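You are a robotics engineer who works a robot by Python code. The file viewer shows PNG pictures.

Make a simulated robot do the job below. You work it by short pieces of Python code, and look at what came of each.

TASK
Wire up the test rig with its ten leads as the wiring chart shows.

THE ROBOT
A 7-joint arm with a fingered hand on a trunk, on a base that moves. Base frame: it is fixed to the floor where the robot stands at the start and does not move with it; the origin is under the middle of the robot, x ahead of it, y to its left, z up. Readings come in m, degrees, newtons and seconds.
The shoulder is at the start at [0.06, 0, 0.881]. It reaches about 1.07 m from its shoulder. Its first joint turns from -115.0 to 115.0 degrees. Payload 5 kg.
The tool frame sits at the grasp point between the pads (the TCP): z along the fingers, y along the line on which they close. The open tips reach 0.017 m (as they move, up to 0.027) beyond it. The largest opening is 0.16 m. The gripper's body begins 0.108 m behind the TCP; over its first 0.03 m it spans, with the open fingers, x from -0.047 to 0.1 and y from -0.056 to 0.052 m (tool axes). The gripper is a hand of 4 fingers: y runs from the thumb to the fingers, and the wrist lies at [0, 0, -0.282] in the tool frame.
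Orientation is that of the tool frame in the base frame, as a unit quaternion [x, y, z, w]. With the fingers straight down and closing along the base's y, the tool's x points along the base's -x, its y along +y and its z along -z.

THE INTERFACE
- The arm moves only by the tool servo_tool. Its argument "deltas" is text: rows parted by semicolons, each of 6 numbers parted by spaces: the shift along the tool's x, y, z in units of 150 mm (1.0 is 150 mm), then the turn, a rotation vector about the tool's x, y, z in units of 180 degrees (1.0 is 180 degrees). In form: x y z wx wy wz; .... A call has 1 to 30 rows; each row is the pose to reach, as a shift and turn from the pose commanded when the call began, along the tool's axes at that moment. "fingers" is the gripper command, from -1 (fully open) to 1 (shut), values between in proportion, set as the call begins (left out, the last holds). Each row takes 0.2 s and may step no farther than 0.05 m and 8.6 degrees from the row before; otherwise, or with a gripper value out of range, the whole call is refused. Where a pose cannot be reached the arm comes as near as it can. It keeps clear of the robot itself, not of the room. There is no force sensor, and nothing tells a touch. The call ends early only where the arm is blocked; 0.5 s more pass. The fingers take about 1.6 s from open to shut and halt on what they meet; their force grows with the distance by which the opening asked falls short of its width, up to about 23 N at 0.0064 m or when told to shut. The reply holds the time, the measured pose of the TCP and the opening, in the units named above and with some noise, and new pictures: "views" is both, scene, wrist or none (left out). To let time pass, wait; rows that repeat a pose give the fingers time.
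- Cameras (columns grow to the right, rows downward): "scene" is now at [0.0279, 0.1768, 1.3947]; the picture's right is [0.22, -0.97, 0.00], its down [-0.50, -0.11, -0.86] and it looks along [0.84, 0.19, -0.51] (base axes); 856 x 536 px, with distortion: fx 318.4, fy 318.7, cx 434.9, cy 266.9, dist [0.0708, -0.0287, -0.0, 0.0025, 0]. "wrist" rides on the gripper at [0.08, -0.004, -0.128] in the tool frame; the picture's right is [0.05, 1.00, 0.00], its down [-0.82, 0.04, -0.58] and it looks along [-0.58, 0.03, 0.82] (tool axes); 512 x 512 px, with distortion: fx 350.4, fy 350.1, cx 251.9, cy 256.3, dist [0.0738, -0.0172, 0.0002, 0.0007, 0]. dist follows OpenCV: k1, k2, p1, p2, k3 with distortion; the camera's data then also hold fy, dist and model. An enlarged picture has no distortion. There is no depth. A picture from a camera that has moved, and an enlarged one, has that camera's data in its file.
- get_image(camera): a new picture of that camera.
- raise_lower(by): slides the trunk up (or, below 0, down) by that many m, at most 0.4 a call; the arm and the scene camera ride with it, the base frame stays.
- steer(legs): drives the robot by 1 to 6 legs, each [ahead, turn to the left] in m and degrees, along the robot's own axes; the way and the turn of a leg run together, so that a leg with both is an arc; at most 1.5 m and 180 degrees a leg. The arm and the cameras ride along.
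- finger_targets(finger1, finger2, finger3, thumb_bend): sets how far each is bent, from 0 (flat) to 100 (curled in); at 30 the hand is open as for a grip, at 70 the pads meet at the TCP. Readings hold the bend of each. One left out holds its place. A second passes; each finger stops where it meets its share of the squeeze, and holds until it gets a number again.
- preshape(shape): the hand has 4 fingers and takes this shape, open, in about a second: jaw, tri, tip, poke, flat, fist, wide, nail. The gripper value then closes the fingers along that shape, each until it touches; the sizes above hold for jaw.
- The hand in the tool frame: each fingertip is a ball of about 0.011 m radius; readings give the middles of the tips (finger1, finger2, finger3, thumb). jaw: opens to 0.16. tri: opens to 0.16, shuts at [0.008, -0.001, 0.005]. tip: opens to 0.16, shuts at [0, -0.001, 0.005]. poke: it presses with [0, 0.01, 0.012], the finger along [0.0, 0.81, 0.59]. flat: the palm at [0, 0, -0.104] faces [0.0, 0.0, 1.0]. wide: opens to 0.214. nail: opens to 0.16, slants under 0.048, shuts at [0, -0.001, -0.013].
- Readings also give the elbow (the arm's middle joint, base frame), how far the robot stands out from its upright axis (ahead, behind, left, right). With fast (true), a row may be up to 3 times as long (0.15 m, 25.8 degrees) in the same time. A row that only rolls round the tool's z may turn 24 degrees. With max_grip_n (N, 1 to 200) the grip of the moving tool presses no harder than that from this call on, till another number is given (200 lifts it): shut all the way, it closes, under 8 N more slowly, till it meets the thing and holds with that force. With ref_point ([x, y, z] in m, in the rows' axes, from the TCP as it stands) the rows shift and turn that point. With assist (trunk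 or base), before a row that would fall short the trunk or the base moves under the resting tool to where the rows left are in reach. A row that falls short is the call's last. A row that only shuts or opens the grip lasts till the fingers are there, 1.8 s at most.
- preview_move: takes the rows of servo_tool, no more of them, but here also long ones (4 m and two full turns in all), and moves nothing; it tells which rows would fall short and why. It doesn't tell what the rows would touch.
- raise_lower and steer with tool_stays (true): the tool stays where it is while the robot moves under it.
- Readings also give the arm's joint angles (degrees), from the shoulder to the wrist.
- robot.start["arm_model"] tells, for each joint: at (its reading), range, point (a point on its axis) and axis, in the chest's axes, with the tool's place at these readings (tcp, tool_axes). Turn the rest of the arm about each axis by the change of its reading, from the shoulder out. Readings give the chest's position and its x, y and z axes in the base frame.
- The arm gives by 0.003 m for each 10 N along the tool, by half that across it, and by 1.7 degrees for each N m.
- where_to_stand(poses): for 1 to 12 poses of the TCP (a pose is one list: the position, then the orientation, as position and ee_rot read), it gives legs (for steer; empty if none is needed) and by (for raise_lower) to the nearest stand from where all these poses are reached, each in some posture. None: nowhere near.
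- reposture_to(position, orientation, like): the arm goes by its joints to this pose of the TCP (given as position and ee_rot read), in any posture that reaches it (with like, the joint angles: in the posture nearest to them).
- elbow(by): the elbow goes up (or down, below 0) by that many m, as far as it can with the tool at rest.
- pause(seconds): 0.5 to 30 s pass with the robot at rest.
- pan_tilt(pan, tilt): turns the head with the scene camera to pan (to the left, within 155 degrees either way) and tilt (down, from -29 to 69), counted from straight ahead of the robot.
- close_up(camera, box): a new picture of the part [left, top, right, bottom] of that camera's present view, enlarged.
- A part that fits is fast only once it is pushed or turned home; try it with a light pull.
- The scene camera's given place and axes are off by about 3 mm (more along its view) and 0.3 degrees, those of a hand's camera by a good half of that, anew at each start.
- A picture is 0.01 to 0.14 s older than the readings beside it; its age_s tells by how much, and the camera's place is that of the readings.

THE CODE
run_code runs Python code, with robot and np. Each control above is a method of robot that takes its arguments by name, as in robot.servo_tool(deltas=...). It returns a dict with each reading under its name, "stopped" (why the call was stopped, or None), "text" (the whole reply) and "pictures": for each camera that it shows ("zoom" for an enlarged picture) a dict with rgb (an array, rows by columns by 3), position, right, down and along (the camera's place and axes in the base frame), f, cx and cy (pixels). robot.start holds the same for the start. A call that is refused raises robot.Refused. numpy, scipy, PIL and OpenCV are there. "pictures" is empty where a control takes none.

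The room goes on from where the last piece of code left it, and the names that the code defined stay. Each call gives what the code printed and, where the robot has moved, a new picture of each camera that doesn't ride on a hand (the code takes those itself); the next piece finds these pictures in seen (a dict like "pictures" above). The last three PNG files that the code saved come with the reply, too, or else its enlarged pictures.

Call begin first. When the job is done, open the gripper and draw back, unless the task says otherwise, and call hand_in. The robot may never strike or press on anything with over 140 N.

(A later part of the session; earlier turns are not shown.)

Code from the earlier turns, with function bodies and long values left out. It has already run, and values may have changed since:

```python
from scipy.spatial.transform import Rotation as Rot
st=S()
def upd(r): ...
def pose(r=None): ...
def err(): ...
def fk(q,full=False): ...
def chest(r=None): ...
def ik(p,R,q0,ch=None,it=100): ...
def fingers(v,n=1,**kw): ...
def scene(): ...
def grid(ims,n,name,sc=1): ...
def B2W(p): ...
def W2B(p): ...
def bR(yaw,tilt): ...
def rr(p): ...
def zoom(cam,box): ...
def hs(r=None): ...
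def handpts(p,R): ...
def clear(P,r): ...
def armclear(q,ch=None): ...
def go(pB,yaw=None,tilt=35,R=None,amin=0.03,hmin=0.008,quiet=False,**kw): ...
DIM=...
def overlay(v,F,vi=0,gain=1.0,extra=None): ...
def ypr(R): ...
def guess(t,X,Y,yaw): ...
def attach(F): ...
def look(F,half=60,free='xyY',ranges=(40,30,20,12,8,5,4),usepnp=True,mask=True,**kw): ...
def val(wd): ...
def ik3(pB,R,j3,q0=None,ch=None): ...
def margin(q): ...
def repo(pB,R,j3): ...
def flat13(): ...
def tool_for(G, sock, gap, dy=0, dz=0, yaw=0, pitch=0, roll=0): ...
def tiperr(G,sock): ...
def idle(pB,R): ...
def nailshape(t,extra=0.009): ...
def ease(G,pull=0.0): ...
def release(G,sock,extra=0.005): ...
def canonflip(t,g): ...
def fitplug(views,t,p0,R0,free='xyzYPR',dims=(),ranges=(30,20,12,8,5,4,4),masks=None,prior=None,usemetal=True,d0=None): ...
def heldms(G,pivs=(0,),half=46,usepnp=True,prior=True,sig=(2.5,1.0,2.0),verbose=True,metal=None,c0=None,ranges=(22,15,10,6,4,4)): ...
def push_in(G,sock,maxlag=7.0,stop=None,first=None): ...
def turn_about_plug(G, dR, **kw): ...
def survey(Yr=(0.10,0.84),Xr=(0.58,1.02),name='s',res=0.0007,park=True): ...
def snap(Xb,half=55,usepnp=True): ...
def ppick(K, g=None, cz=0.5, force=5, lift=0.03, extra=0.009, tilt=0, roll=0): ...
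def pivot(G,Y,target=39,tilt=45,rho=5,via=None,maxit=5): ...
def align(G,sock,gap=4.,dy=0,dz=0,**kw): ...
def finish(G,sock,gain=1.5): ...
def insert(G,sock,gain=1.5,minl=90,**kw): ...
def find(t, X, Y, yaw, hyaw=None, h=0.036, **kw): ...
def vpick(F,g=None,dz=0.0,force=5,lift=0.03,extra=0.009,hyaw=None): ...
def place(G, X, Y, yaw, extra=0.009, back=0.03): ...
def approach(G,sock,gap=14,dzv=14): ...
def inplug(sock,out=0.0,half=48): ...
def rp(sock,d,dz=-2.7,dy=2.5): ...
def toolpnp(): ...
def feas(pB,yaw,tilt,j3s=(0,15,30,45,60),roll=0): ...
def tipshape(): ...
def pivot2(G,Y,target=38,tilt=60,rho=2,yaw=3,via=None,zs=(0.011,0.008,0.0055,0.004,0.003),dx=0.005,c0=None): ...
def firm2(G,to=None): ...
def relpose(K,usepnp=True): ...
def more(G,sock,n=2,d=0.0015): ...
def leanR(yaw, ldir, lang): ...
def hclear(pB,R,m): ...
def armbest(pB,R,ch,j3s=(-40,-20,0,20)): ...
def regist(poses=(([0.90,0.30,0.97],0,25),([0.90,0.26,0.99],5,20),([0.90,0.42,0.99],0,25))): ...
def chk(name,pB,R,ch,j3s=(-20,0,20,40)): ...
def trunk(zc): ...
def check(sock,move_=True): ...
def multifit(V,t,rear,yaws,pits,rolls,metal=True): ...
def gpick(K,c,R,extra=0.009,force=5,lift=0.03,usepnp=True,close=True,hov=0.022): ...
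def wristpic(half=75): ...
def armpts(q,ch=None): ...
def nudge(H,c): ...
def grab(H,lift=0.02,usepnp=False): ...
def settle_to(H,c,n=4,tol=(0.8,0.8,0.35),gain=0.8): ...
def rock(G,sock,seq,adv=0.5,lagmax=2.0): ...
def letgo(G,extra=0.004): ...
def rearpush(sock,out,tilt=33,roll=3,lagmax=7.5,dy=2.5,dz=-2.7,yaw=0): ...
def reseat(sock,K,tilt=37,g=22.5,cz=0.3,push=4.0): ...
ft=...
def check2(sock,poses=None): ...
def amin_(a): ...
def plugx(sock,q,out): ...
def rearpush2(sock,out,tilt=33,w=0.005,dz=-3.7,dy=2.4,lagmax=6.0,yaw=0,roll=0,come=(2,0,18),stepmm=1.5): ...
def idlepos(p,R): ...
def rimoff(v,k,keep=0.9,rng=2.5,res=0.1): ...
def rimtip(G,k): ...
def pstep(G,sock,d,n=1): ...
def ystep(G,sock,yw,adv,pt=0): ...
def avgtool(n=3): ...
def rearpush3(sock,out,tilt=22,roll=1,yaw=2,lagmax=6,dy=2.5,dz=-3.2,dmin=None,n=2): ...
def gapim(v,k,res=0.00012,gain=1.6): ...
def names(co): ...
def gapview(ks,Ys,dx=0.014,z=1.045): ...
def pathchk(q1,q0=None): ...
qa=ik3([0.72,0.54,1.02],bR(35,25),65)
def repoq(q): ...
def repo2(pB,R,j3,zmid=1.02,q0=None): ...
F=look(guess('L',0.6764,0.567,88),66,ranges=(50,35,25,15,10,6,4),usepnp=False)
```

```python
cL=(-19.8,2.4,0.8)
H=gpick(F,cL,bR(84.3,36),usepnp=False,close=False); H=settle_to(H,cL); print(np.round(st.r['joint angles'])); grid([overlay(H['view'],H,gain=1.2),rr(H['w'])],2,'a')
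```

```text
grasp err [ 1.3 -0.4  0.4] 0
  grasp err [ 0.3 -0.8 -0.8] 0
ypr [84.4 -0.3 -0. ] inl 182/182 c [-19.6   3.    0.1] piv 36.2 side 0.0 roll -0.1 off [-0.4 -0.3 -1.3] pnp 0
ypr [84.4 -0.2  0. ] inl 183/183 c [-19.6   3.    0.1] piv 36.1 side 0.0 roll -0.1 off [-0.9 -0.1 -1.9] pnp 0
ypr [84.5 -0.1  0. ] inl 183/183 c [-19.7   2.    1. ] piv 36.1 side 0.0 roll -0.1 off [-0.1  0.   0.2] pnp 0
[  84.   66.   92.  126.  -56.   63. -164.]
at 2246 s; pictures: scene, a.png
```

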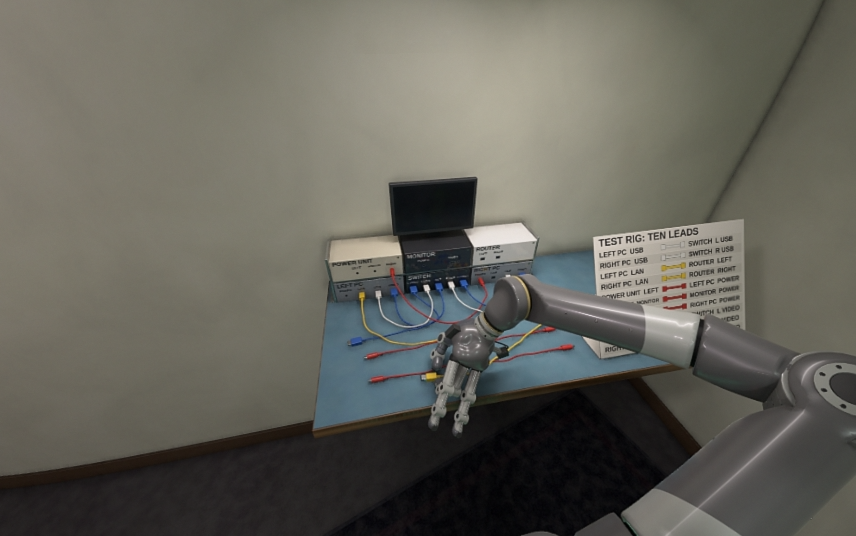

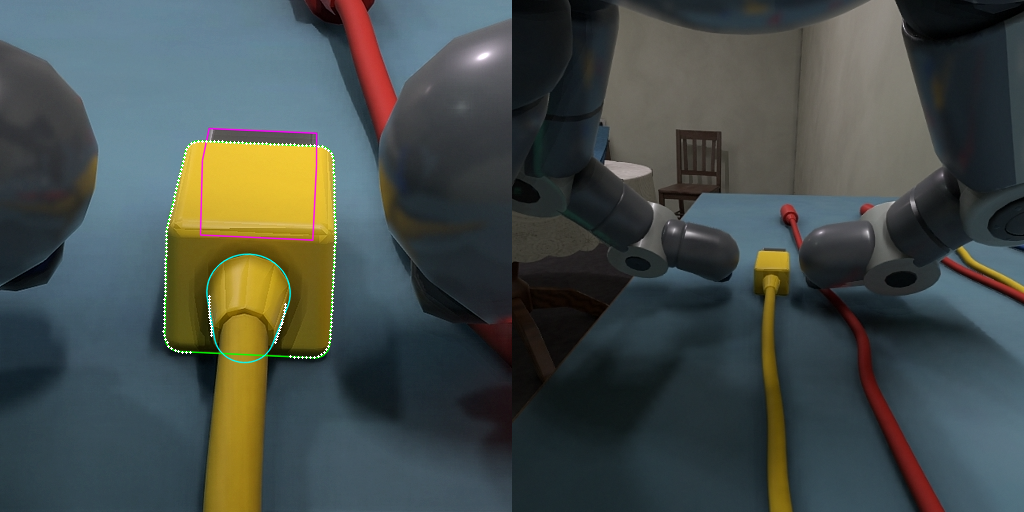

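```python
G,ims=grab(H); hs(); grid(ims+[rr(G['w'])],3,'a')
```

```text
w 0.008 bend [16.0, 73.0, 19.0, 58.0] [[0.03, 0.1068, -0.0012], [0.0, 0.0133, -0.0119], [-0.029, 0.1038, -0.001], [0.0003, -0.0184, -0.0143]]
ypr [84.6 -0.2  0.2] inl 116/116 c [-19.8   2.4   1.2] piv 36.1 side 0.2 roll -0.3 off [-0.2 -0.2  0.6] pnp 0
w 0.0063 bend [23.0, 73.0, 23.0, 58.0] [[0.0298, 0.0997, 0.0022], [0.0, 0.0133, -0.0119], [-0.0298, 0.0988, 0.0021], [0.0003, -0.0184, -0.0143]]
ypr [84.8  0.1  0.5] inl 113/113 c [-20.5   2.2   1.9] piv 35.9 side 0.5 roll -0.5 off [-1.8  0.4 -0.7] pnp 0
w 0.1312 bend [0.0, 73.0, 0.0, 59.0] [[0.0293, 0.1262, -0.0162], [0.0, 0.0133, -0.0119], [-0.0298, 0.1259, -0.0164], [-0.0001, -0.0177, -0.0126]]
at 2253 s; pictures: scene, a.png
```

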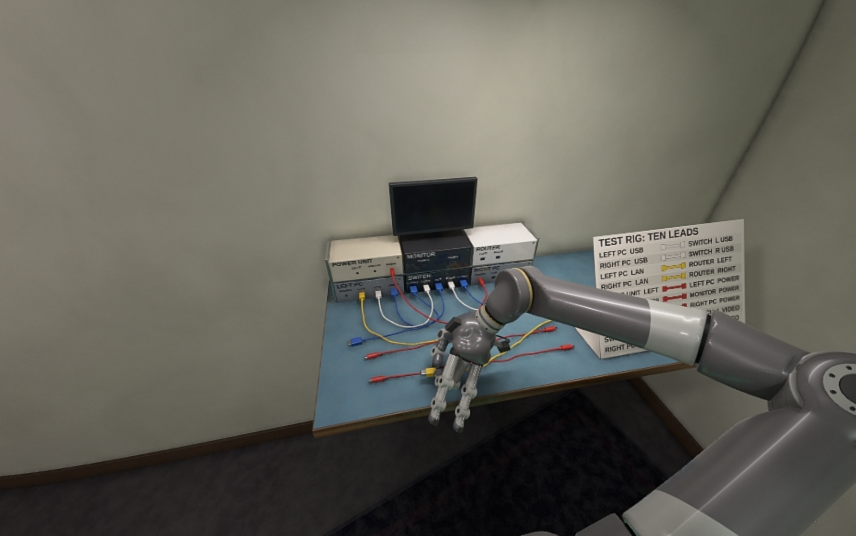

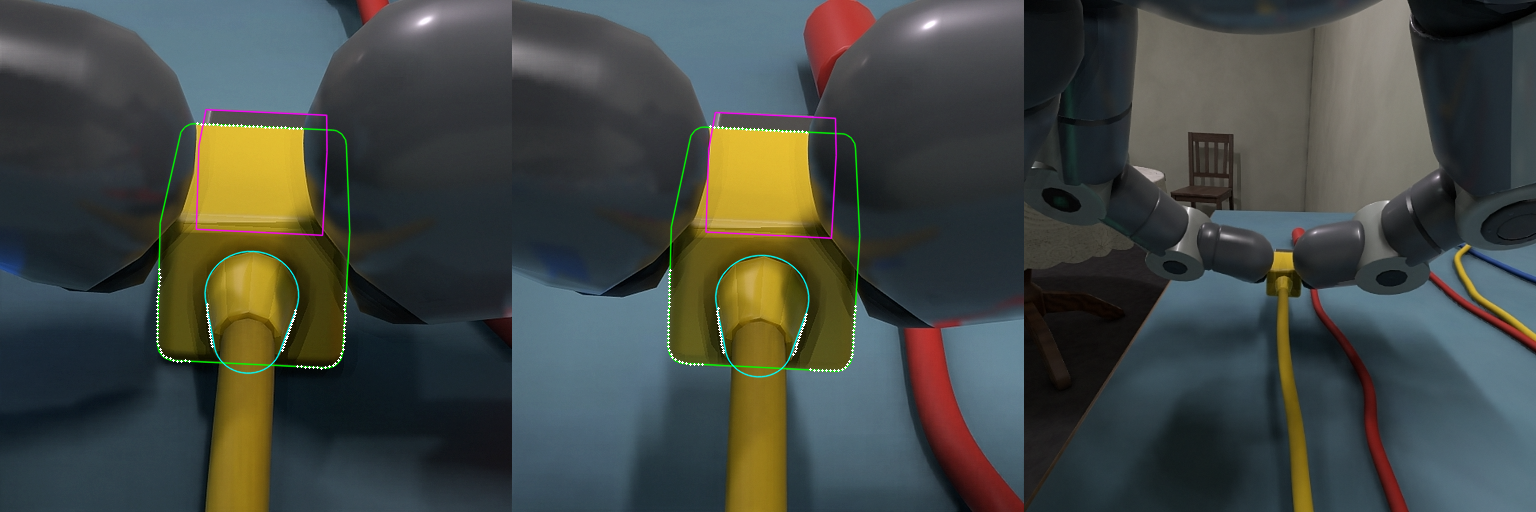

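```python
go([0.685,0.58,0.92],80,35,step=0.015,hmin=-0.01); go([0.71,0.75,0.93],78,33,step=0.015)
s=scene(); z=zoom('scene',[400,250,620,390]); grid([z],1,'a')
```

```text
at [0.6852 0.5804 0.9197] q [  82.   60.   99.  124.  -52.   64. -155.] arm ('table', 0.182) err [ 0.2  0.4 -0.3]
at [0.71   0.7493 0.9288] q [  56.   49.   94.  119.  -51.   50. -130.] arm ('table', 0.195) err [-0.  -0.7 -1.2]
at 2257 s; pictures: scene, a.png
```

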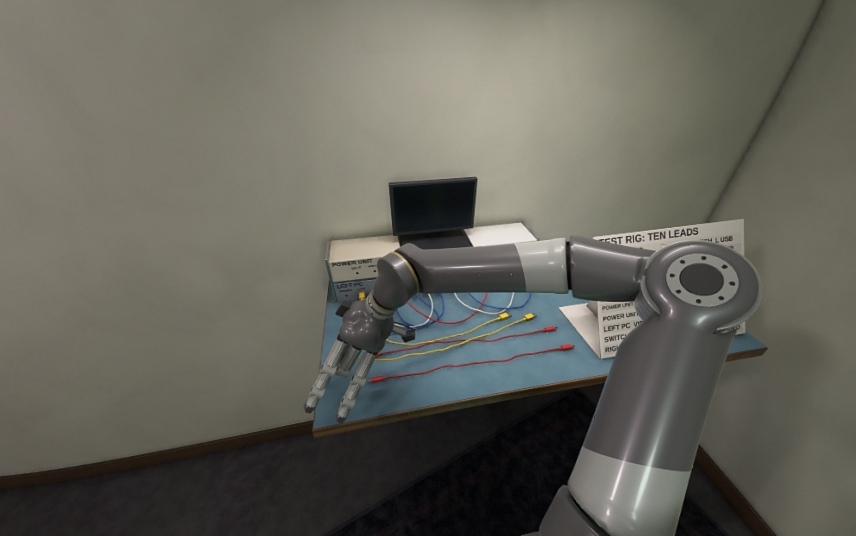

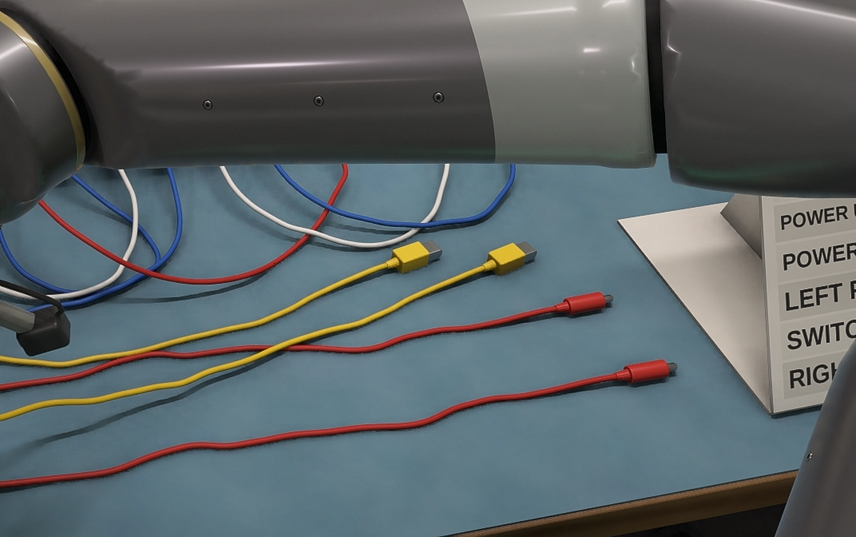

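```python
go([0.78,0.64,0.99],35,35,step=0.02)
for i in range(3):
    if st.r['joint angles'][2]<35: break
    r=upd(robot.elbow(by=0.12)); print(np.round(r['joint angles']),np.round(err()[0],1))
go([0.87,0.46,0.99],8,35,step=0.02)
G=heldms(G,sig=(1,1,1)); p,R=tool_for(G,'RP_L',-7,yaw=1); print(idle(p,R)); chk('RP_L',p,R,chest(),(0,15,30,45))
```

```text
at [0.7801 0.6395 0.9909] q [ 77.  30. 100. 121. -46.  39. -94.] arm ('table', 0.253) err [ 0.1 -0.5  0.9]
[  87.    9.   98.  121.    2.   33. -133.] [-0.1 -0.2  0.8]
[  87.   10.   98.  121.    2.   33. -133.] [-0.2 -0.4  0.8]
[  87.   10.   98.  121.    2.   33. -133.] [-0.2 -0.4  0.8]
at [0.8707 0.4599 0.9884] q [  60.   14.   58.  111.  -15.   32. -107.] arm ('rig', 0.233) err [ 0.7 -0.1 -1.6]
ypr [9.4 0.6 1.7] inl 120/121 c [-20.2   2.3   1.8] piv 34.8 side 1.3 roll -1.9 off [ 0.5 -0.  -0.7] pnp 2
finger3 to face -0.1 mm, finger1 over bench 7.9 mm
RP_L  | 0: j4 92 j5 18 j6 28 j7 -139 ch93 | 15: j4 92 j5 0 j6 26 j7 -124 ch93 | 30: j4 92 j5 -21 j6 26 j7 -107 ch96 | 45: j4 92 j5 -44 j6 30 j7 -92 ch97 hand-chart 0.123
at 2265 s; pictures: scene, 3697_zoom.png
```

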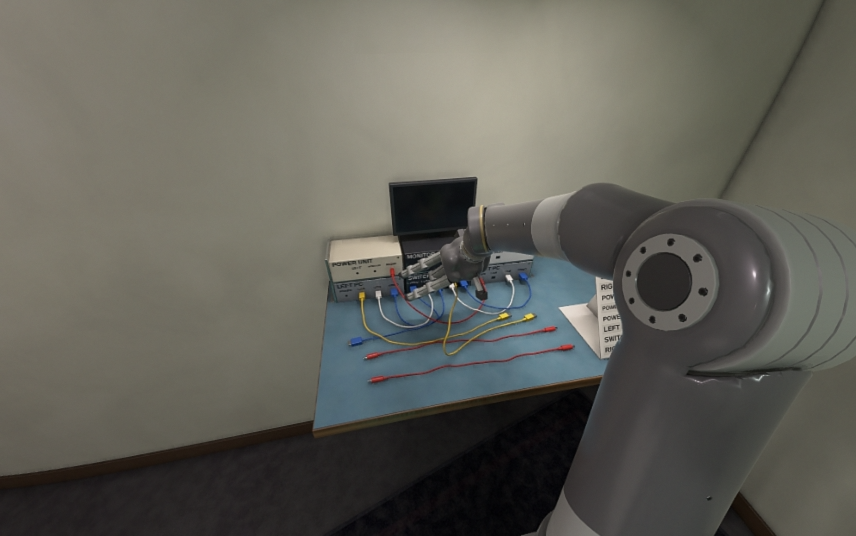

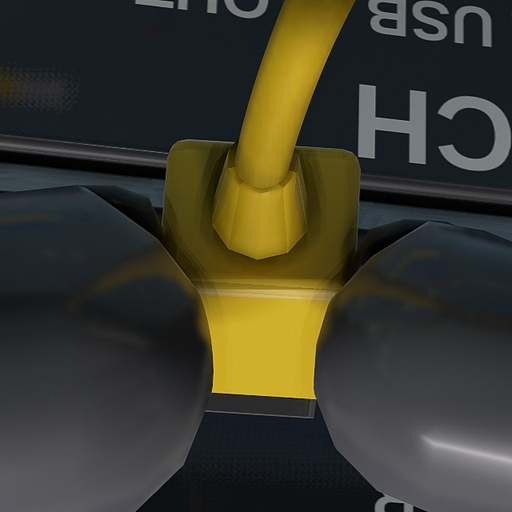

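```python
go([0.91,0.33,0.96],2,35,step=0.015)
G=approach(G,'RP_L'); st.G=G
G=align(G,'RP_L',gap=4,yaw=1.0); st.G=G
G2,e=rimtip(G,'RP_L') if False else (G,None)
grid([overlay(G['view'],G,gain=1.4),rr(G['w'])],2,'a'); print(np.round(st.r['joint angles']),idle(W2B(st.cp),st.cR))
```

```text
at [0.9105 0.3293 0.9598] q [  58.   25.   48.  101.  -22.   33. -109.] arm ('chart', 0.146) err [ 0.5 -0.7 -0.2]
finger3 to face -4.4 mm, finger1 over bench 7.9 mm
ypr [0.2 0.4 0. ] inl 119/119 c [-21.    2.3   2.2] piv 34.5 side 1.3 roll -1.7 off [-0.2 -0.1 -0.8] pnp 3
tip [-13.3358   0.0002  -0.876 ] q [  48.   35.   36.   97.  -29.   24. -100.]
ypr [ 1.1 -0.5  0.3] inl 119/122 c [-20.2   2.3   1.8] piv 34.9 side 1.4 roll -1.8 off [-0.  -0.1 -1. ] pnp 2
  tip [-4.74  0.   -0.39]
ypr [ 1.1 -0.6  0.4] inl 117/119 c [-20.    2.3   1.7] piv 35.0 side 1.5 roll -1.9 off [ 0.8 -0.2 -0.9] pnp 2
  tip [-4.09 -0.1   0.1 ]
[  48.   36.   36.   94.  -30.   27. -102.] finger3 to face 11.6 mm, finger1 over bench 9.6 mm
at 2275 s; pictures: scene, a.png
```

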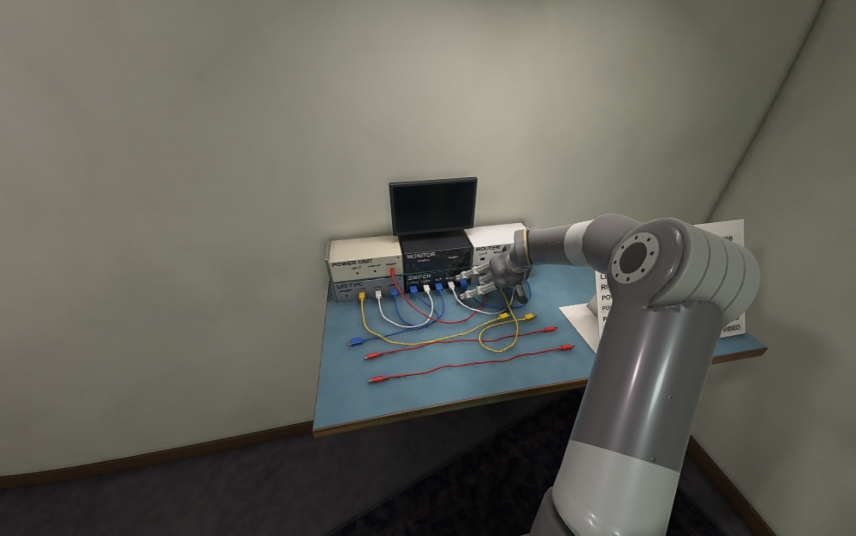

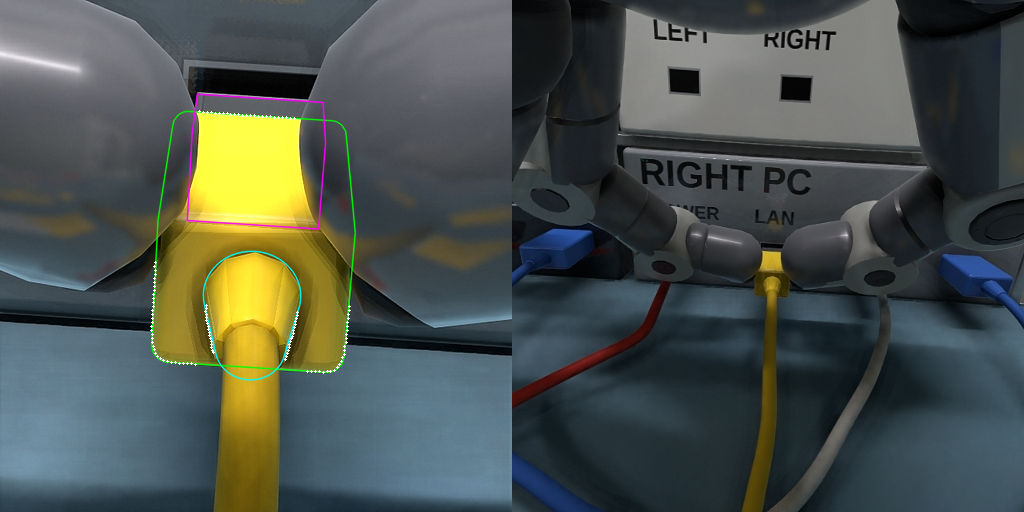

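```python
G=push_in(G,'RP_L',maxlag=3.5); st.G=G; print(idle(W2B(G['tool'][0]),G['tool'][1])); grid([overlay(G['view'],G,gain=1.4),rr(G['w'])],2,'a')
```

```text
cmd 0.5 tip [ 0.1 -0.6  0.2] ypr [ 1.2 -0.7  0.4] c [-19.6   2.3   1.5] piv 35.2 inl 119/120 off [ 0.8 -0.8 -0.9]
  cmd 2.5 tip [ 1.4 -0.2  0.1] ypr [ 1.5 -1.4  1. ] c [-19.6   2.3   1.6] piv 35.8 inl 120/120 off [ 0.1 -0.7 -0.5]
  cmd 4.5 tip [ 2.9 -0.1  0.1] ypr [ 1.9 -1.4  1.4] c [-19.7   2.3   1.6] piv 35.7 inl 120/120 off [-0.5 -0.7 -0.4]
  cmd 6.5 tip [4.2 0.  0.1] ypr [ 2.3 -1.9  1.9] c [-19.6   2.2   1.6] piv 36.2 inl 118/118 off [-1.1 -0.9 -0.2]
  cmd 8.5 tip [6.1 0.2 0.1] ypr [ 2.1 -1.8  1.8] c [-19.6   2.2   1.6] piv 36.1 inl 116/117 off [-1.2 -0.6 -0.2]
  cmd 10.5 tip [6.3 0.  0.1] ypr [ 2.  -1.8  1.6] c [-19.6   2.3   1.6] piv 36.1 inl 117/117 off [-2.9 -0.7 -0.2]
maxlag
finger3 to face -0.1 mm, finger1 over bench 9.7 mm
at 2282 s; pictures: scene, a.png
```

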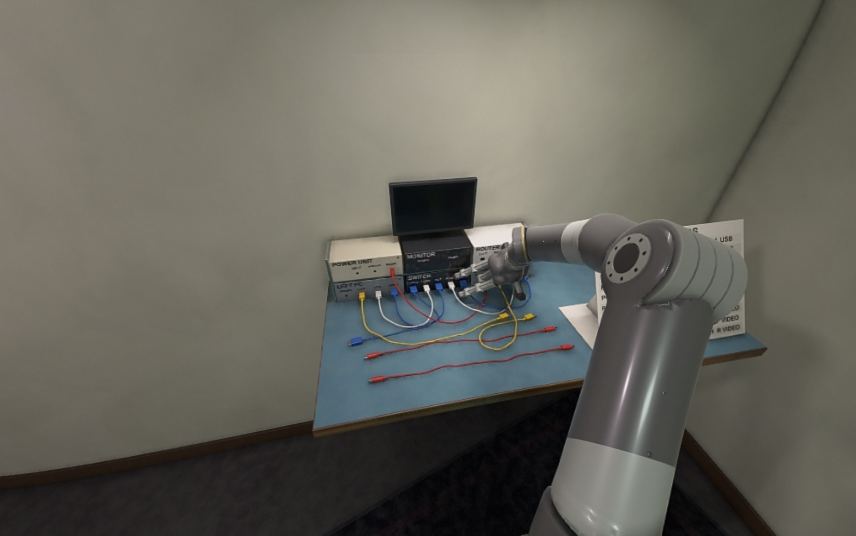

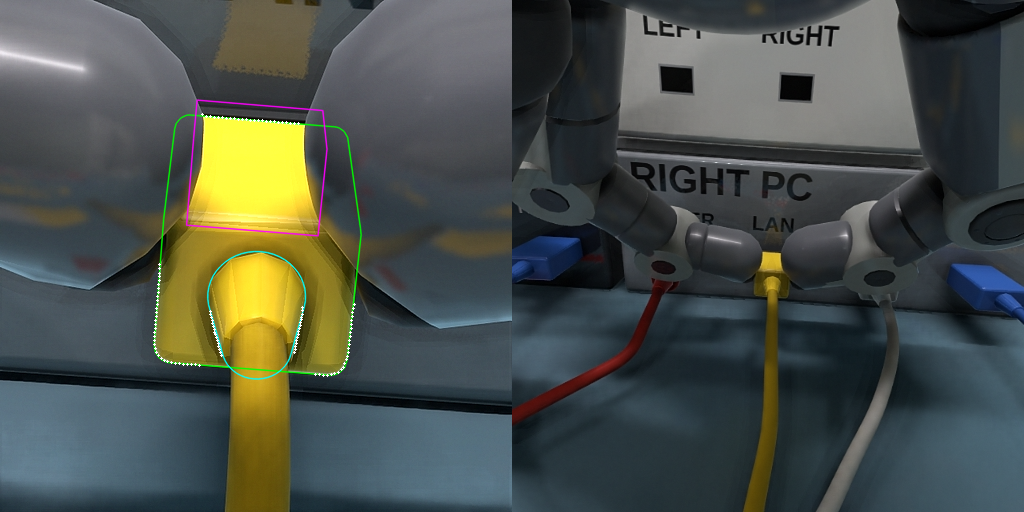

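```python
G=rock(G,'RP_L',[(1.0,0.5),(2.0,1.0),(2.5,1.0),(2.5,1.5)],adv=1.0,lagmax=0.3); print(idle(W2B(G['tool'][0]),G['tool'][1])); grid([overlay(G['view'],G,gain=1.4),rr(G['w'])],2,'a')
```

```text
yw 1.0 pt 0.5 s 0.0 tip [7.  0.2 0.1] ypr [ 3.1 -1.8  1.4] c [-19.5   2.2   1.6] piv 36.6 off [-2.2 -0.8 -0.1]
  yw 2.0 pt 1.0 s 1.0 tip [7.3 0.4 0.1] ypr [ 4.  -1.3  1.2] c [-19.5   2.2   1.5] piv 36.6 off [-2.8 -0.7 -0.1]
  yw 2.5 pt 1.0 s 2.0 tip [7.6 0.3 0.1] ypr [ 4.1 -1.1  1. ] c [-19.4   2.1   1.5] piv 36.6 off [-3.4 -0.7 -0.3]
  yw 2.5 pt 1.5 s 2.0 tip [7.5 0.3 0.1] ypr [ 4.3 -1.3  0.9] c [-19.4   2.1   1.5] piv 36.9 off [-3.5 -0.8 -0.1]
finger3 to face 4.7 mm, finger1 over bench 8.3 mm
at 2286 s; pictures: scene, a.png
```

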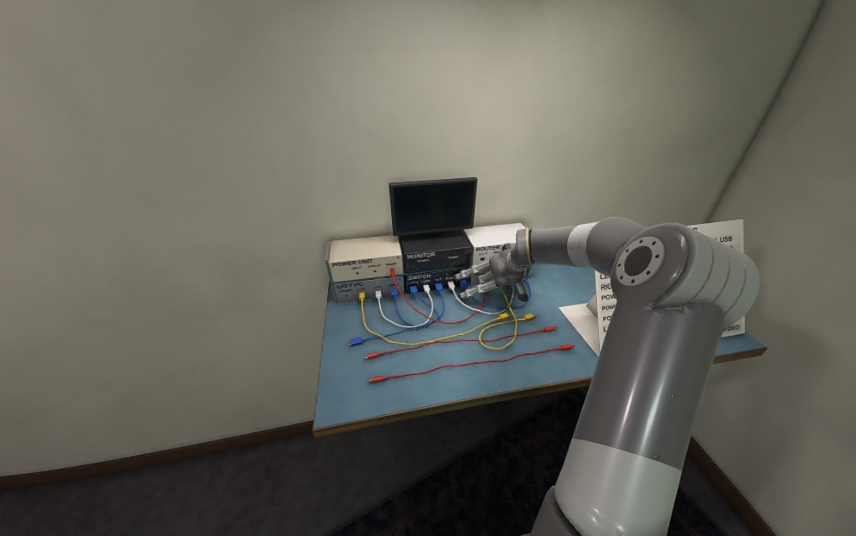

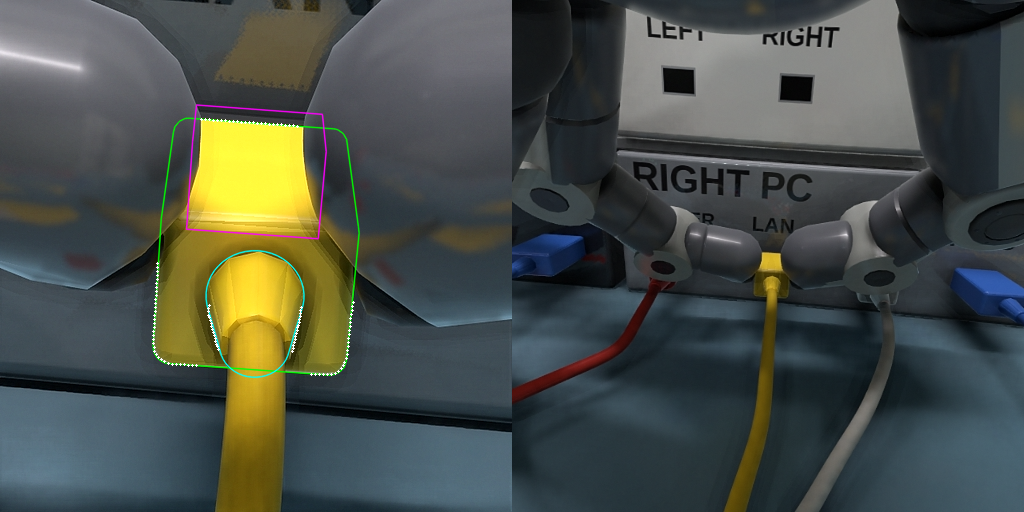

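```python
G=rock(G,'RP_L',[(-0.7,0),(-1.4,0),(-2.0,0)],adv=0,lagmax=0); print(idle(W2B(G['tool'][0]),G['tool'][1]))
d=tiperr(G,'RP_L')[0]
letgo(G); go([0.93,0.2832,0.935],0,15,quiet=True,hmin=0.002); fingers(val(0.04),max_grip_n=200); flat13()
K=inplug('RP_L',13-d,50); grid([overlay(K['view'],K,gain=1.4),rr(K['w'])],2,'a')
```

```text
yw -0.7 pt 0.0 s 0.0 tip [8.1 0.3 0.2] ypr [ 3.5 -0.9  1.1] c [-19.3   2.1   1.5] piv 36.8 off [-2.8 -0.6 -0.2]
  yw -1.4 pt 0.0 s 0.0 tip [8.  0.1 0.1] ypr [ 3.2 -1.3  1.1] c [-19.3   2.1   1.5] piv 37.1 off [-2.9 -0.8  0.1]
  yw -2.0 pt 0.0 s 0.0 tip [7.9 0.2 0.2] ypr [ 2.7 -0.8  1.4] c [-19.4   2.2   1.5] piv 36.5 off [-3.1 -0.6 -0.2]
finger3 to face 0.0 mm, finger1 over bench 8.0 mm
L front [0.9893 0.2832 0.8746] yaw,pitchup,roll [ 2.9 -1.8  1.3] med 0.11 inl 177/177
RP_L front vs face mm [-4.1 -0.  -0.2]
at 2298 s; pictures: scene, a.png
```

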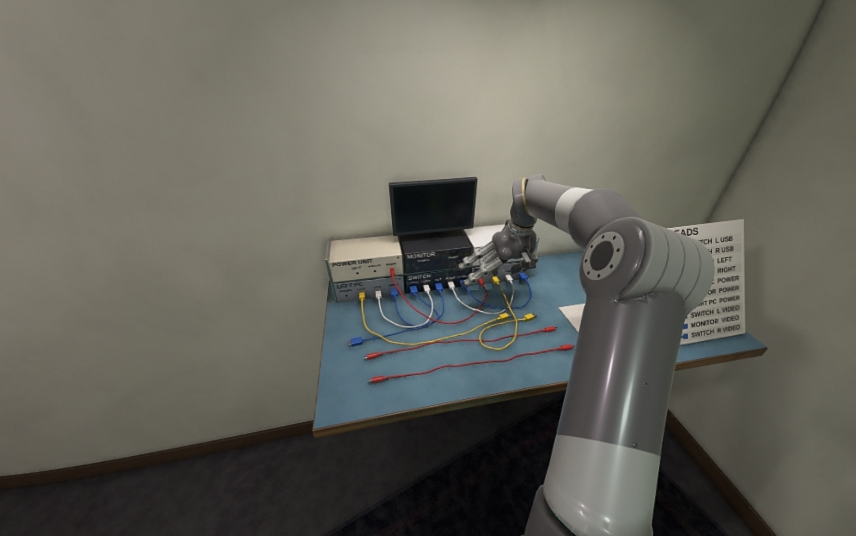

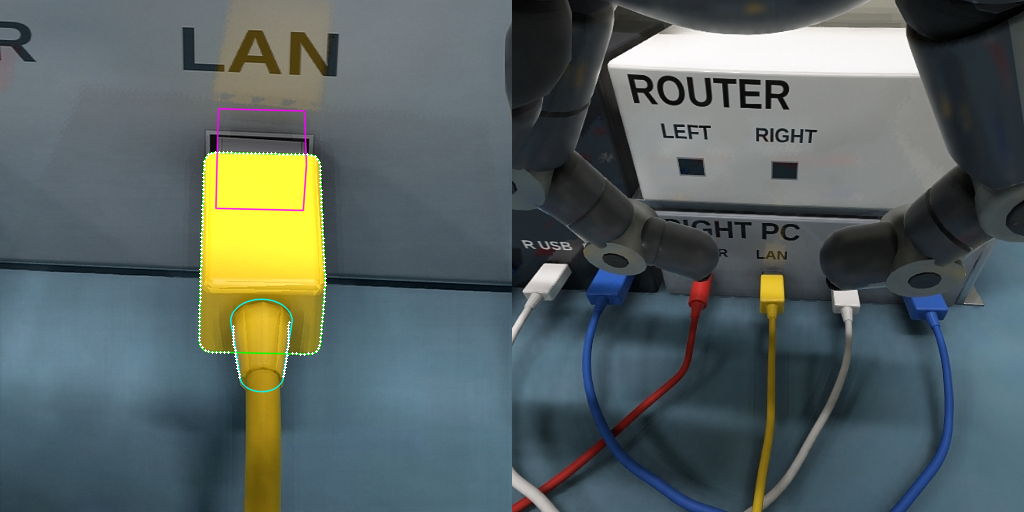

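```python
ims=rearpush('RP_L',4.6,tilt=33,roll=1.5,lagmax=6.5,dy=2.0,dz=-2.5,yaw=1)
go([0.93,0.2832,0.935],0,15,quiet=True,hmin=0.002); fingers(val(0.04),max_grip_n=200); flat13()
K=inplug('RP_L',0,50); grid(ims[-4:]+[overlay(K['view'],K,gain=1.2),rr(K['w'])],3,'a')
```

```text
w 0.0 bend [6.0, 75.0, 7.0, 85.0] [[0.0291, 0.1197, -0.0103], [0.0005, 0.0064, -0.0109], [-0.03, 0.1183, -0.0086], [0.0001, -0.0116, -0.0139]]
  cmd 37.1 tool [-38.3   1.6  -2.6] lag 1.1 2
  cmd 35.1 tool [-37.5   1.   -2.5] lag 2.2 2
  cmd 33.1 tool [-36.4   1.   -2.6] lag 3.1 2
  cmd 31.1 tool [-35.2   0.7  -2.2] lag 3.9 2
  cmd 29.1 tool [-33.8   0.4  -1.9] lag 4.5 2
  cmd 27.1 tool [-29.1   2.1  -0.5] lag 1.9 2
  cmd 25.1 tool [-27.2   5.2   0.7] lag 1.9 2
  cmd 23.1 tool [-26.5   5.5   0.9] lag 3.2 2
  cmd 21.1 tool [-25.8   5.1   1. ] lag 4.5 2
  cmd 19.1 tool [-24.7   5.1   1.1] lag 5.4 2
L front [0.9889 0.2829 0.8744] yaw,pitchup,roll [ 4.   0.3 -0.2] med 0.12 inl 174/175
RP_L front vs face mm [-4.5 -0.3 -0.4]
at 2325 s; pictures: scene, a.png
```

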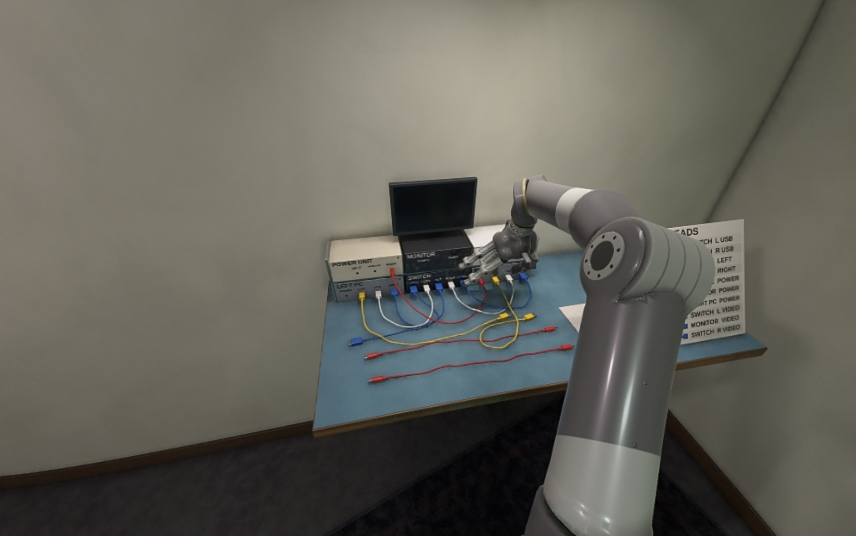

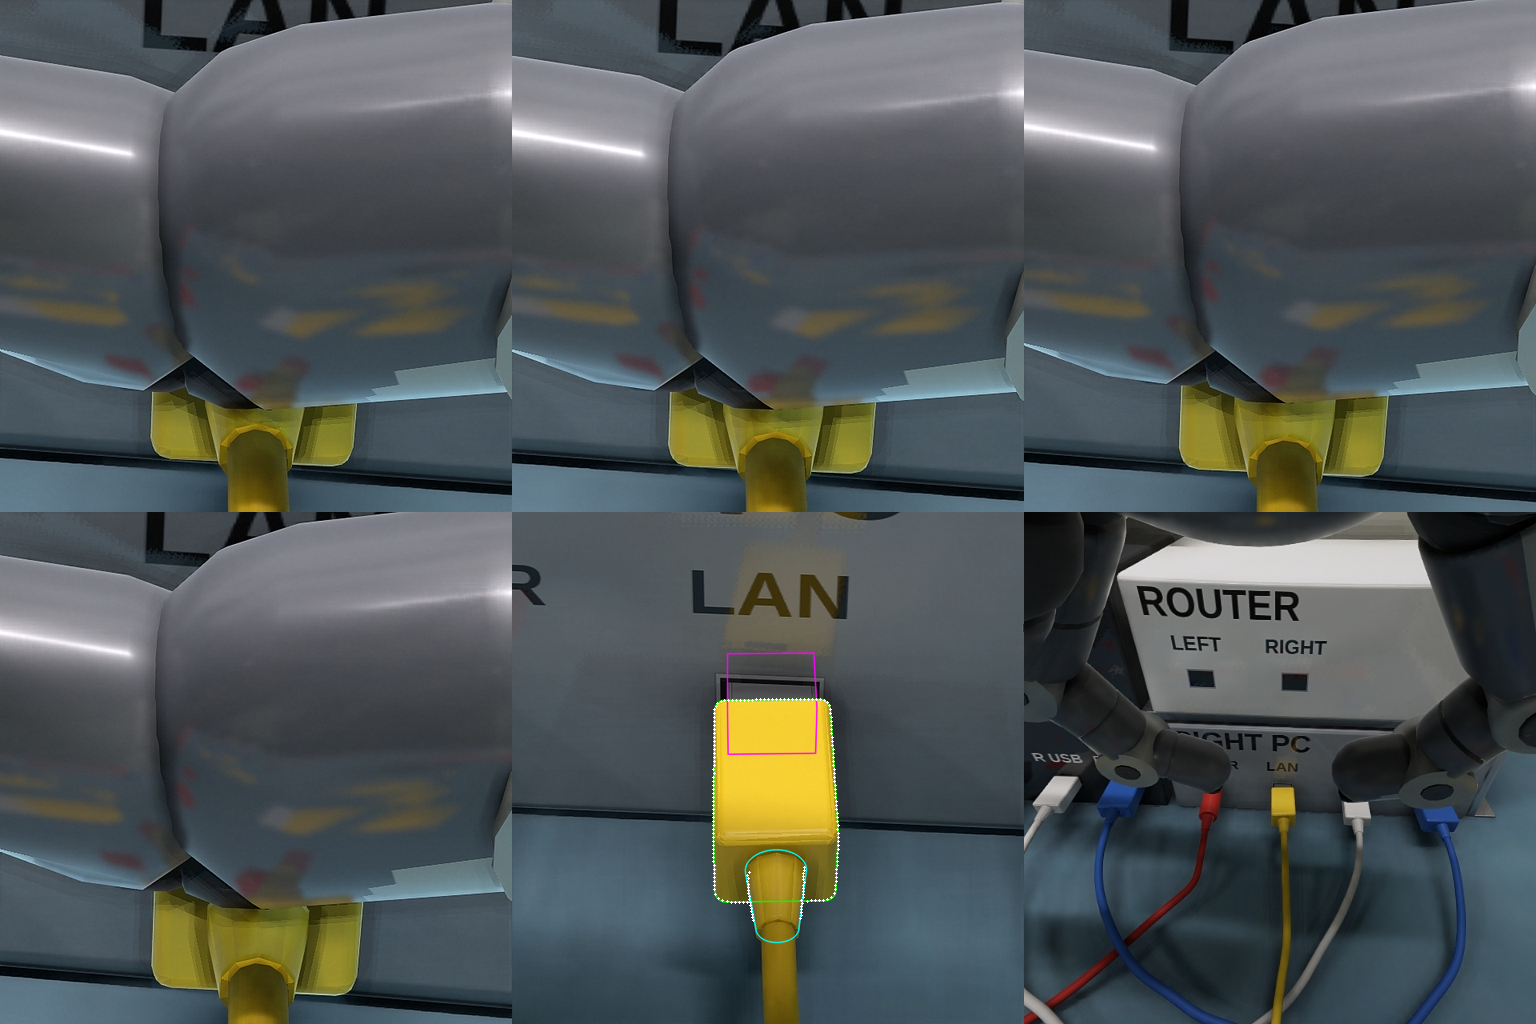

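```python
fingers(val(0.020),3,max_grip_n=200); flat13(); hs()
for f2,tb in ((72,57),(74,58),(74,60),(75,64)):
    ft(finger2=f2,thumb_bend=tb); hs(); 
z=snap(W2B(st.cp),50,usepnp=False); ims=[z['rgb']]
ft(finger2=90,thumb_bend=90); hs(); z=snap(W2B(st.cp),50,usepnp=False); ims.append(z['rgb'])
fingers(val(0.004),4,max_grip_n=200); flat13(); hs(); z=snap(W2B(st.cp),50,usepnp=False); ims.append(z['rgb']); grid(ims,3,'a')
```

```text
w 0.1338 bend [2.0, 71.0, 0.0, 55.0] [[0.0301, 0.1221, -0.0131], [-0.0002, 0.0202, -0.013], [-0.0297, 0.1264, -0.0163], [0.0002, -0.0228, -0.0141]]
w 0.1391 bend [2.0, 75.0, 0.0, 57.0] [[0.0301, 0.1221, -0.0131], [-0.0003, 0.0039, -0.0065], [-0.0297, 0.1264, -0.0163], [-0.0002, -0.0285, -0.0052]]
w 0.1469 bend [2.0, 74.0, 0.0, 57.0] [[0.0301, 0.1221, -0.0131], [0.0001, 0.0013, 0.0], [-0.0297, 0.1264, -0.0163], [0.0002, -0.0361, 0.0028]]
w 0.1438 bend [2.0, 74.0, 0.0, 60.0] [[0.0301, 0.1221, -0.0131], [0.0001, 0.0013, 0.0], [-0.0297, 0.1264, -0.0163], [0.0001, -0.0328, 0.0039]]
w 0.1363 bend [2.0, 75.0, 0.0, 64.0] [[0.0301, 0.1221, -0.0131], [-0.0002, -0.0004, -0.0014], [-0.0297, 0.1264, -0.0163], [-0.0003, -0.0251, 0.0044]]
w 0.1242 bend [2.0, 75.0, 0.0, 67.0] [[0.0301, 0.1221, -0.0131], [-0.0002, 0.0045, -0.0057], [-0.0297, 0.1264, -0.0163], [-0.0001, -0.0125, 0.0006]]
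w 0.1295 bend [0.0, 73.0, 1.0, 60.0] [[0.0297, 0.1255, -0.0161], [0.0007, 0.0132, -0.0123], [-0.0304, 0.1259, -0.0159], [0.0005, -0.0153, -0.0139]]
at 2343 s; pictures: scene, a.png
```

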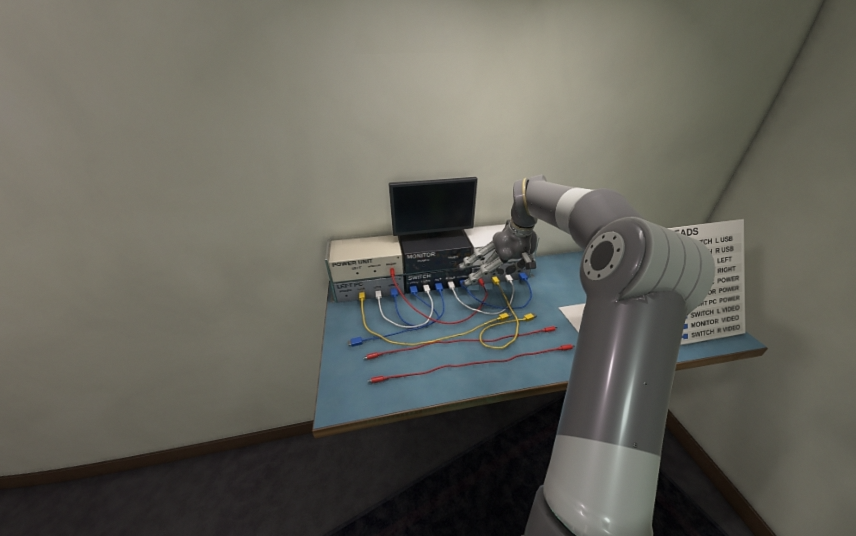

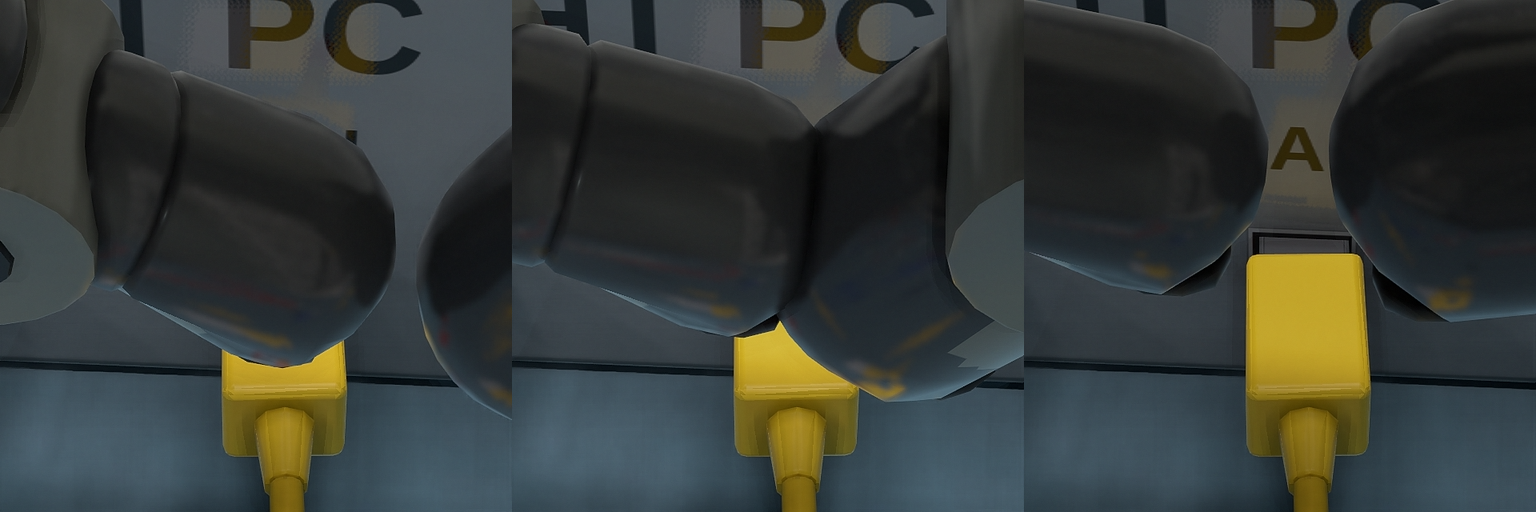

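```python
def around(K,c,R,extra=0.002,hov=0.02):
    t=K['t']; p=W2B(K['p']+K['R']@np.array(c)/1000)
    fingers(val(DIM[t]['W']/1000+extra),2,max_grip_n=200); flat13()
    go(p+[-0.012,0,hov+0.004],R=R,step=0.01,hmin=-0.03,quiet=True); q,n,t_,_=toolpnp(); e=t_-(p+[-0.012,0,hov+0.004])
    go(p+[-0.002,0,0.008]-e*0.7,step=0.005,hmin=-0.03,quiet=True); go(p-e*0.7,step=0.003,hmin=-0.03,quiet=True)
    H=attach(K); H['tp']=st.cR.T@(K['p']-B2W(p)); a=H['tR'][:,0]; H['piv']=np.degrees(np.arctan2(a[2],-a[0]))
    H=heldms(H,half=52,prior=False,sig=(1.5,1.5,1.5)); return H
cR_=(-20.3,2.3,1.3)
H=around(K,cR_,bR(3,42)); H=settle_to(H,cR_,n=2,tol=(0.8,0.6,0.5)); print(idle(W2B(st.cp),st.cR),np.round(st.r['joint angles']))
grid([overlay(H['view'],H,gain=1.2),rr(H['w'])],2,'a')
```

```text
ypr [ 3.9  1.5 -0.1] inl 143/143 c [-19.8   2.4   1.1] piv 40.2 side 0.9 roll 0.2 off [ 0.2 -0.9 -0.7] pnp 2
finger3 to face 9.8 mm, finger1 over bench 6.6 mm [  54.   39.   42.   97.  -23.   17. -108.]
at 2351 s; pictures: scene, a.png
```

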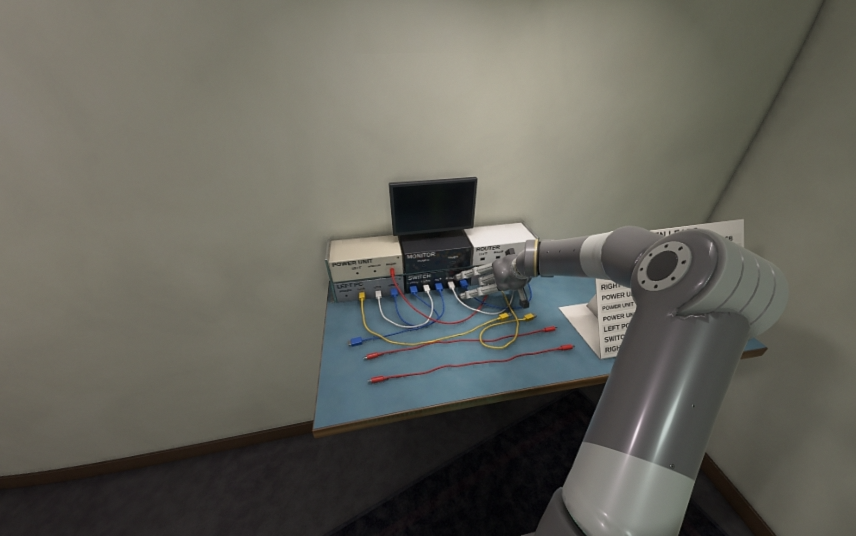

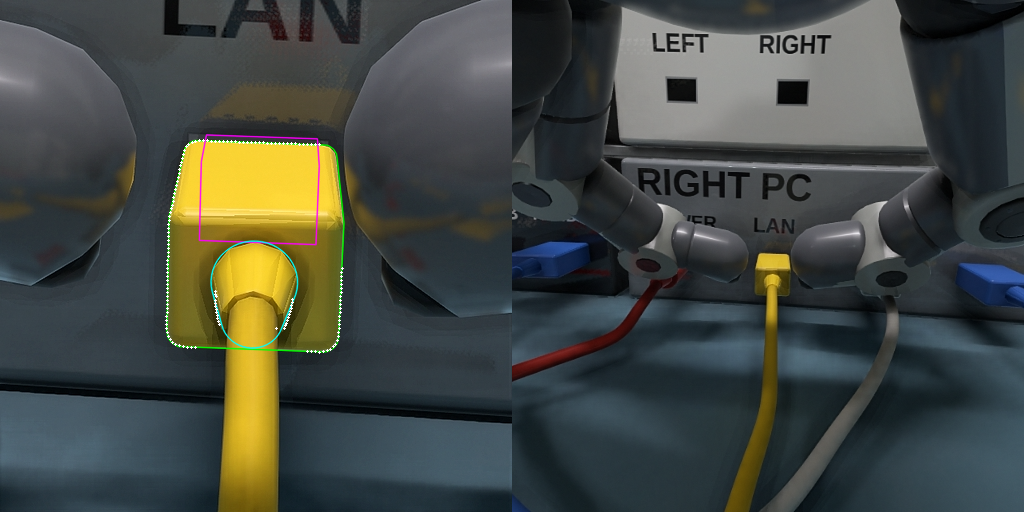

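```python
fingers(1,2,max_grip_n=200); hs(); flat13(); hs()
G=heldms(H,(0,-3),sig=(1,1,1),ranges=(12,8,6,4,4)); print(np.round(tiperr(G,'RP_L'),1))
G=rock(G,'RP_L',[(-1.2,0),(-2.4,0),(-2.4,0),(-2.4,0),(-2.4,0)],adv=1.0,lagmax=3.5); print(idle(W2B(G['tool'][0]),G['tool'][1])); grid([overlay(G['view'],G,gain=1.2),rr(G['w'])],2,'a')
```

```text
w 0.0057 bend [13.0, 73.0, 12.0, 59.0] [[0.0299, 0.1117, -0.0036], [0.0001, 0.0128, -0.0109], [-0.03, 0.1136, -0.0048], [-0.0002, -0.017, -0.0137]]
w 0.1278 bend [3.0, 73.0, 0.0, 59.0] [[0.0308, 0.1219, -0.0115], [0.0001, 0.0128, -0.0109], [-0.0308, 0.1261, -0.0165], [-0.0002, -0.017, -0.0137]]
ypr [3.3 1.4 0.1] inl 101/101 c [-20.1   2.5   1.5] piv 40.4 side 0.3 roll -0.1 off [-0.6 -0.9 -0.2] pnp 2
[7.5 0.1 0.1]
  yw -1.2 pt 0.0 s 0.0 tip [8.  0.  0.3] ypr [2.3 1.1 0.2] c [-20.1   2.5   1.6] piv 41.2 off [-0.  -0.8  0.2]
  yw -2.4 pt 0.0 s 1.0 tip [ 7.7 -0.   0.1] ypr [1.5 1.  0.6] c [-20.1   2.5   1.6] piv 41.2 off [-1.4 -0.9  0.1]
  yw -2.4 pt 0.0 s 2.0 tip [ 7.6 -0.1  0.1] ypr [1.3 0.8 0.7] c [-20.1   2.5   1.6] piv 41.3 off [-2.4 -0.9  0.2]
  yw -2.4 pt 0.0 s 3.0 tip [ 8.5 -0.   0.2] ypr [1.5 0.5 0.9] c [-20.    2.5   1.6] piv 41.6 off [-2.5 -1.   0.5]
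  yw -2.4 pt 0.0 s 4.0 tip [ 8.5 -0.1  0.3] ypr [1.5 0.4 0.9] c [-20.    2.5   1.6] piv 41.7 off [-3.5 -1.   0.5]
finger3 to face 4.1 mm, finger1 over bench 3.4 mm
at 2362 s; pictures: scene, a.png
```

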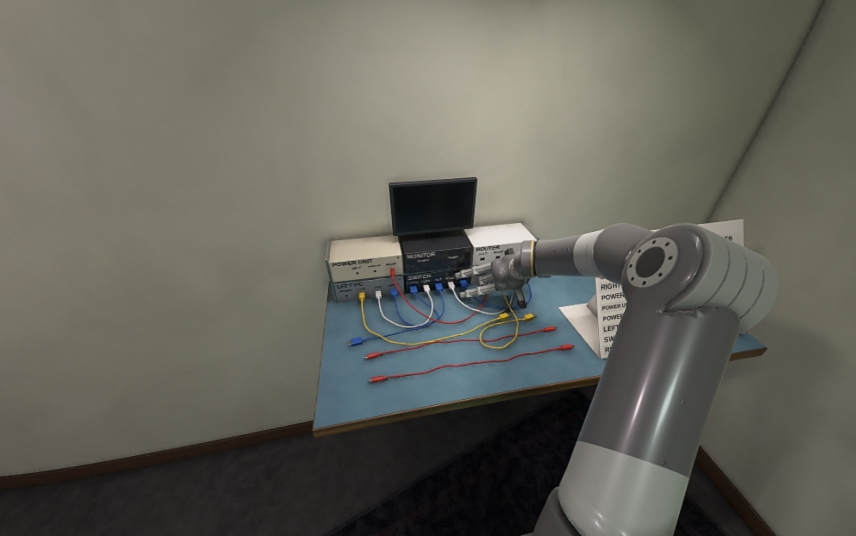

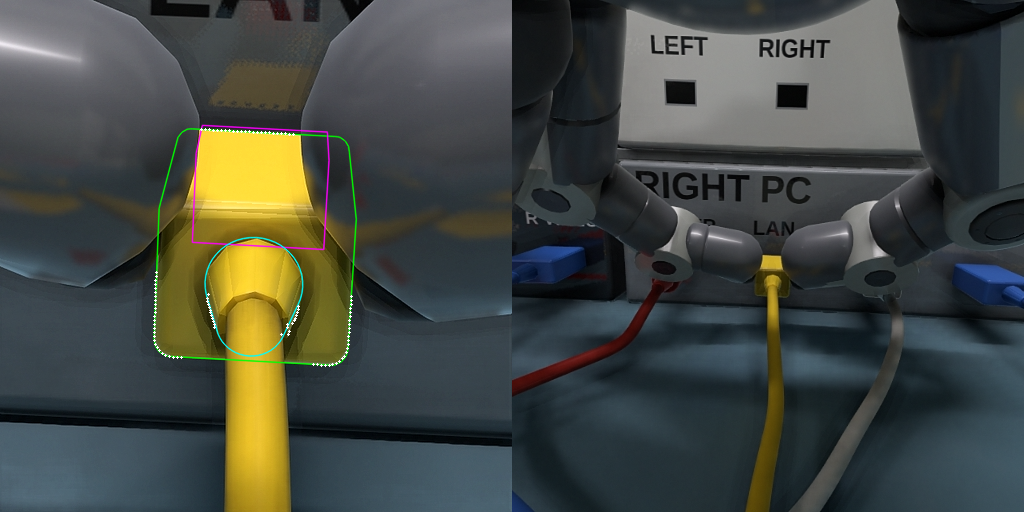

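```python
for i in range(7):
    G=more(G,'RP_L',1,0.0013); e=tiperr(G,'RP_L')
    if G['off'][0]<-7.5 or G['c'][0]>-18.3 or G['piv']>47: break
print(ypr(G['R']),idle(W2B(G['tool'][0]),G['tool'][1])); grid([overlay(G['view'],G,gain=1.2),rr(G['w'])],2,'a')
```

```text
tip [ 8.8 -0.2  0.2] off [-4.4 -1.3  0.5] c [-19.9   2.5   1.5] piv 41.9
tip [11.5 -0.1  0.2] off [-3.  -1.   0.4] c [-19.9   2.5   1.5] piv 41.8
tip [11.7  0.1  0.1] off [-4.  -0.9  0.3] c [-19.8   2.5   1.5] piv 41.6
tip [11.9  0.1  0. ] off [-5.  -1.   0.4] c [-19.8   2.5   1.5] piv 42.0
tip [12.1 -0.   0. ] off [-6.1 -0.9  0.5] c [-19.7   2.4   1.5] piv 42.2
tip [12.2  0.1  0.1] off [-7.2 -0.8  0.6] c [-19.6   2.4   1.4] piv 42.4
tip [12.5  0.5  0. ] off [-7.6 -0.7  0.9] c [-19.    2.3   1.5] piv 42.7
[ 1.5 -0.7  1.4] finger3 to face -1.2 mm, finger1 over bench 5.6 mm
at 2369 s; pictures: scene, a.png
```

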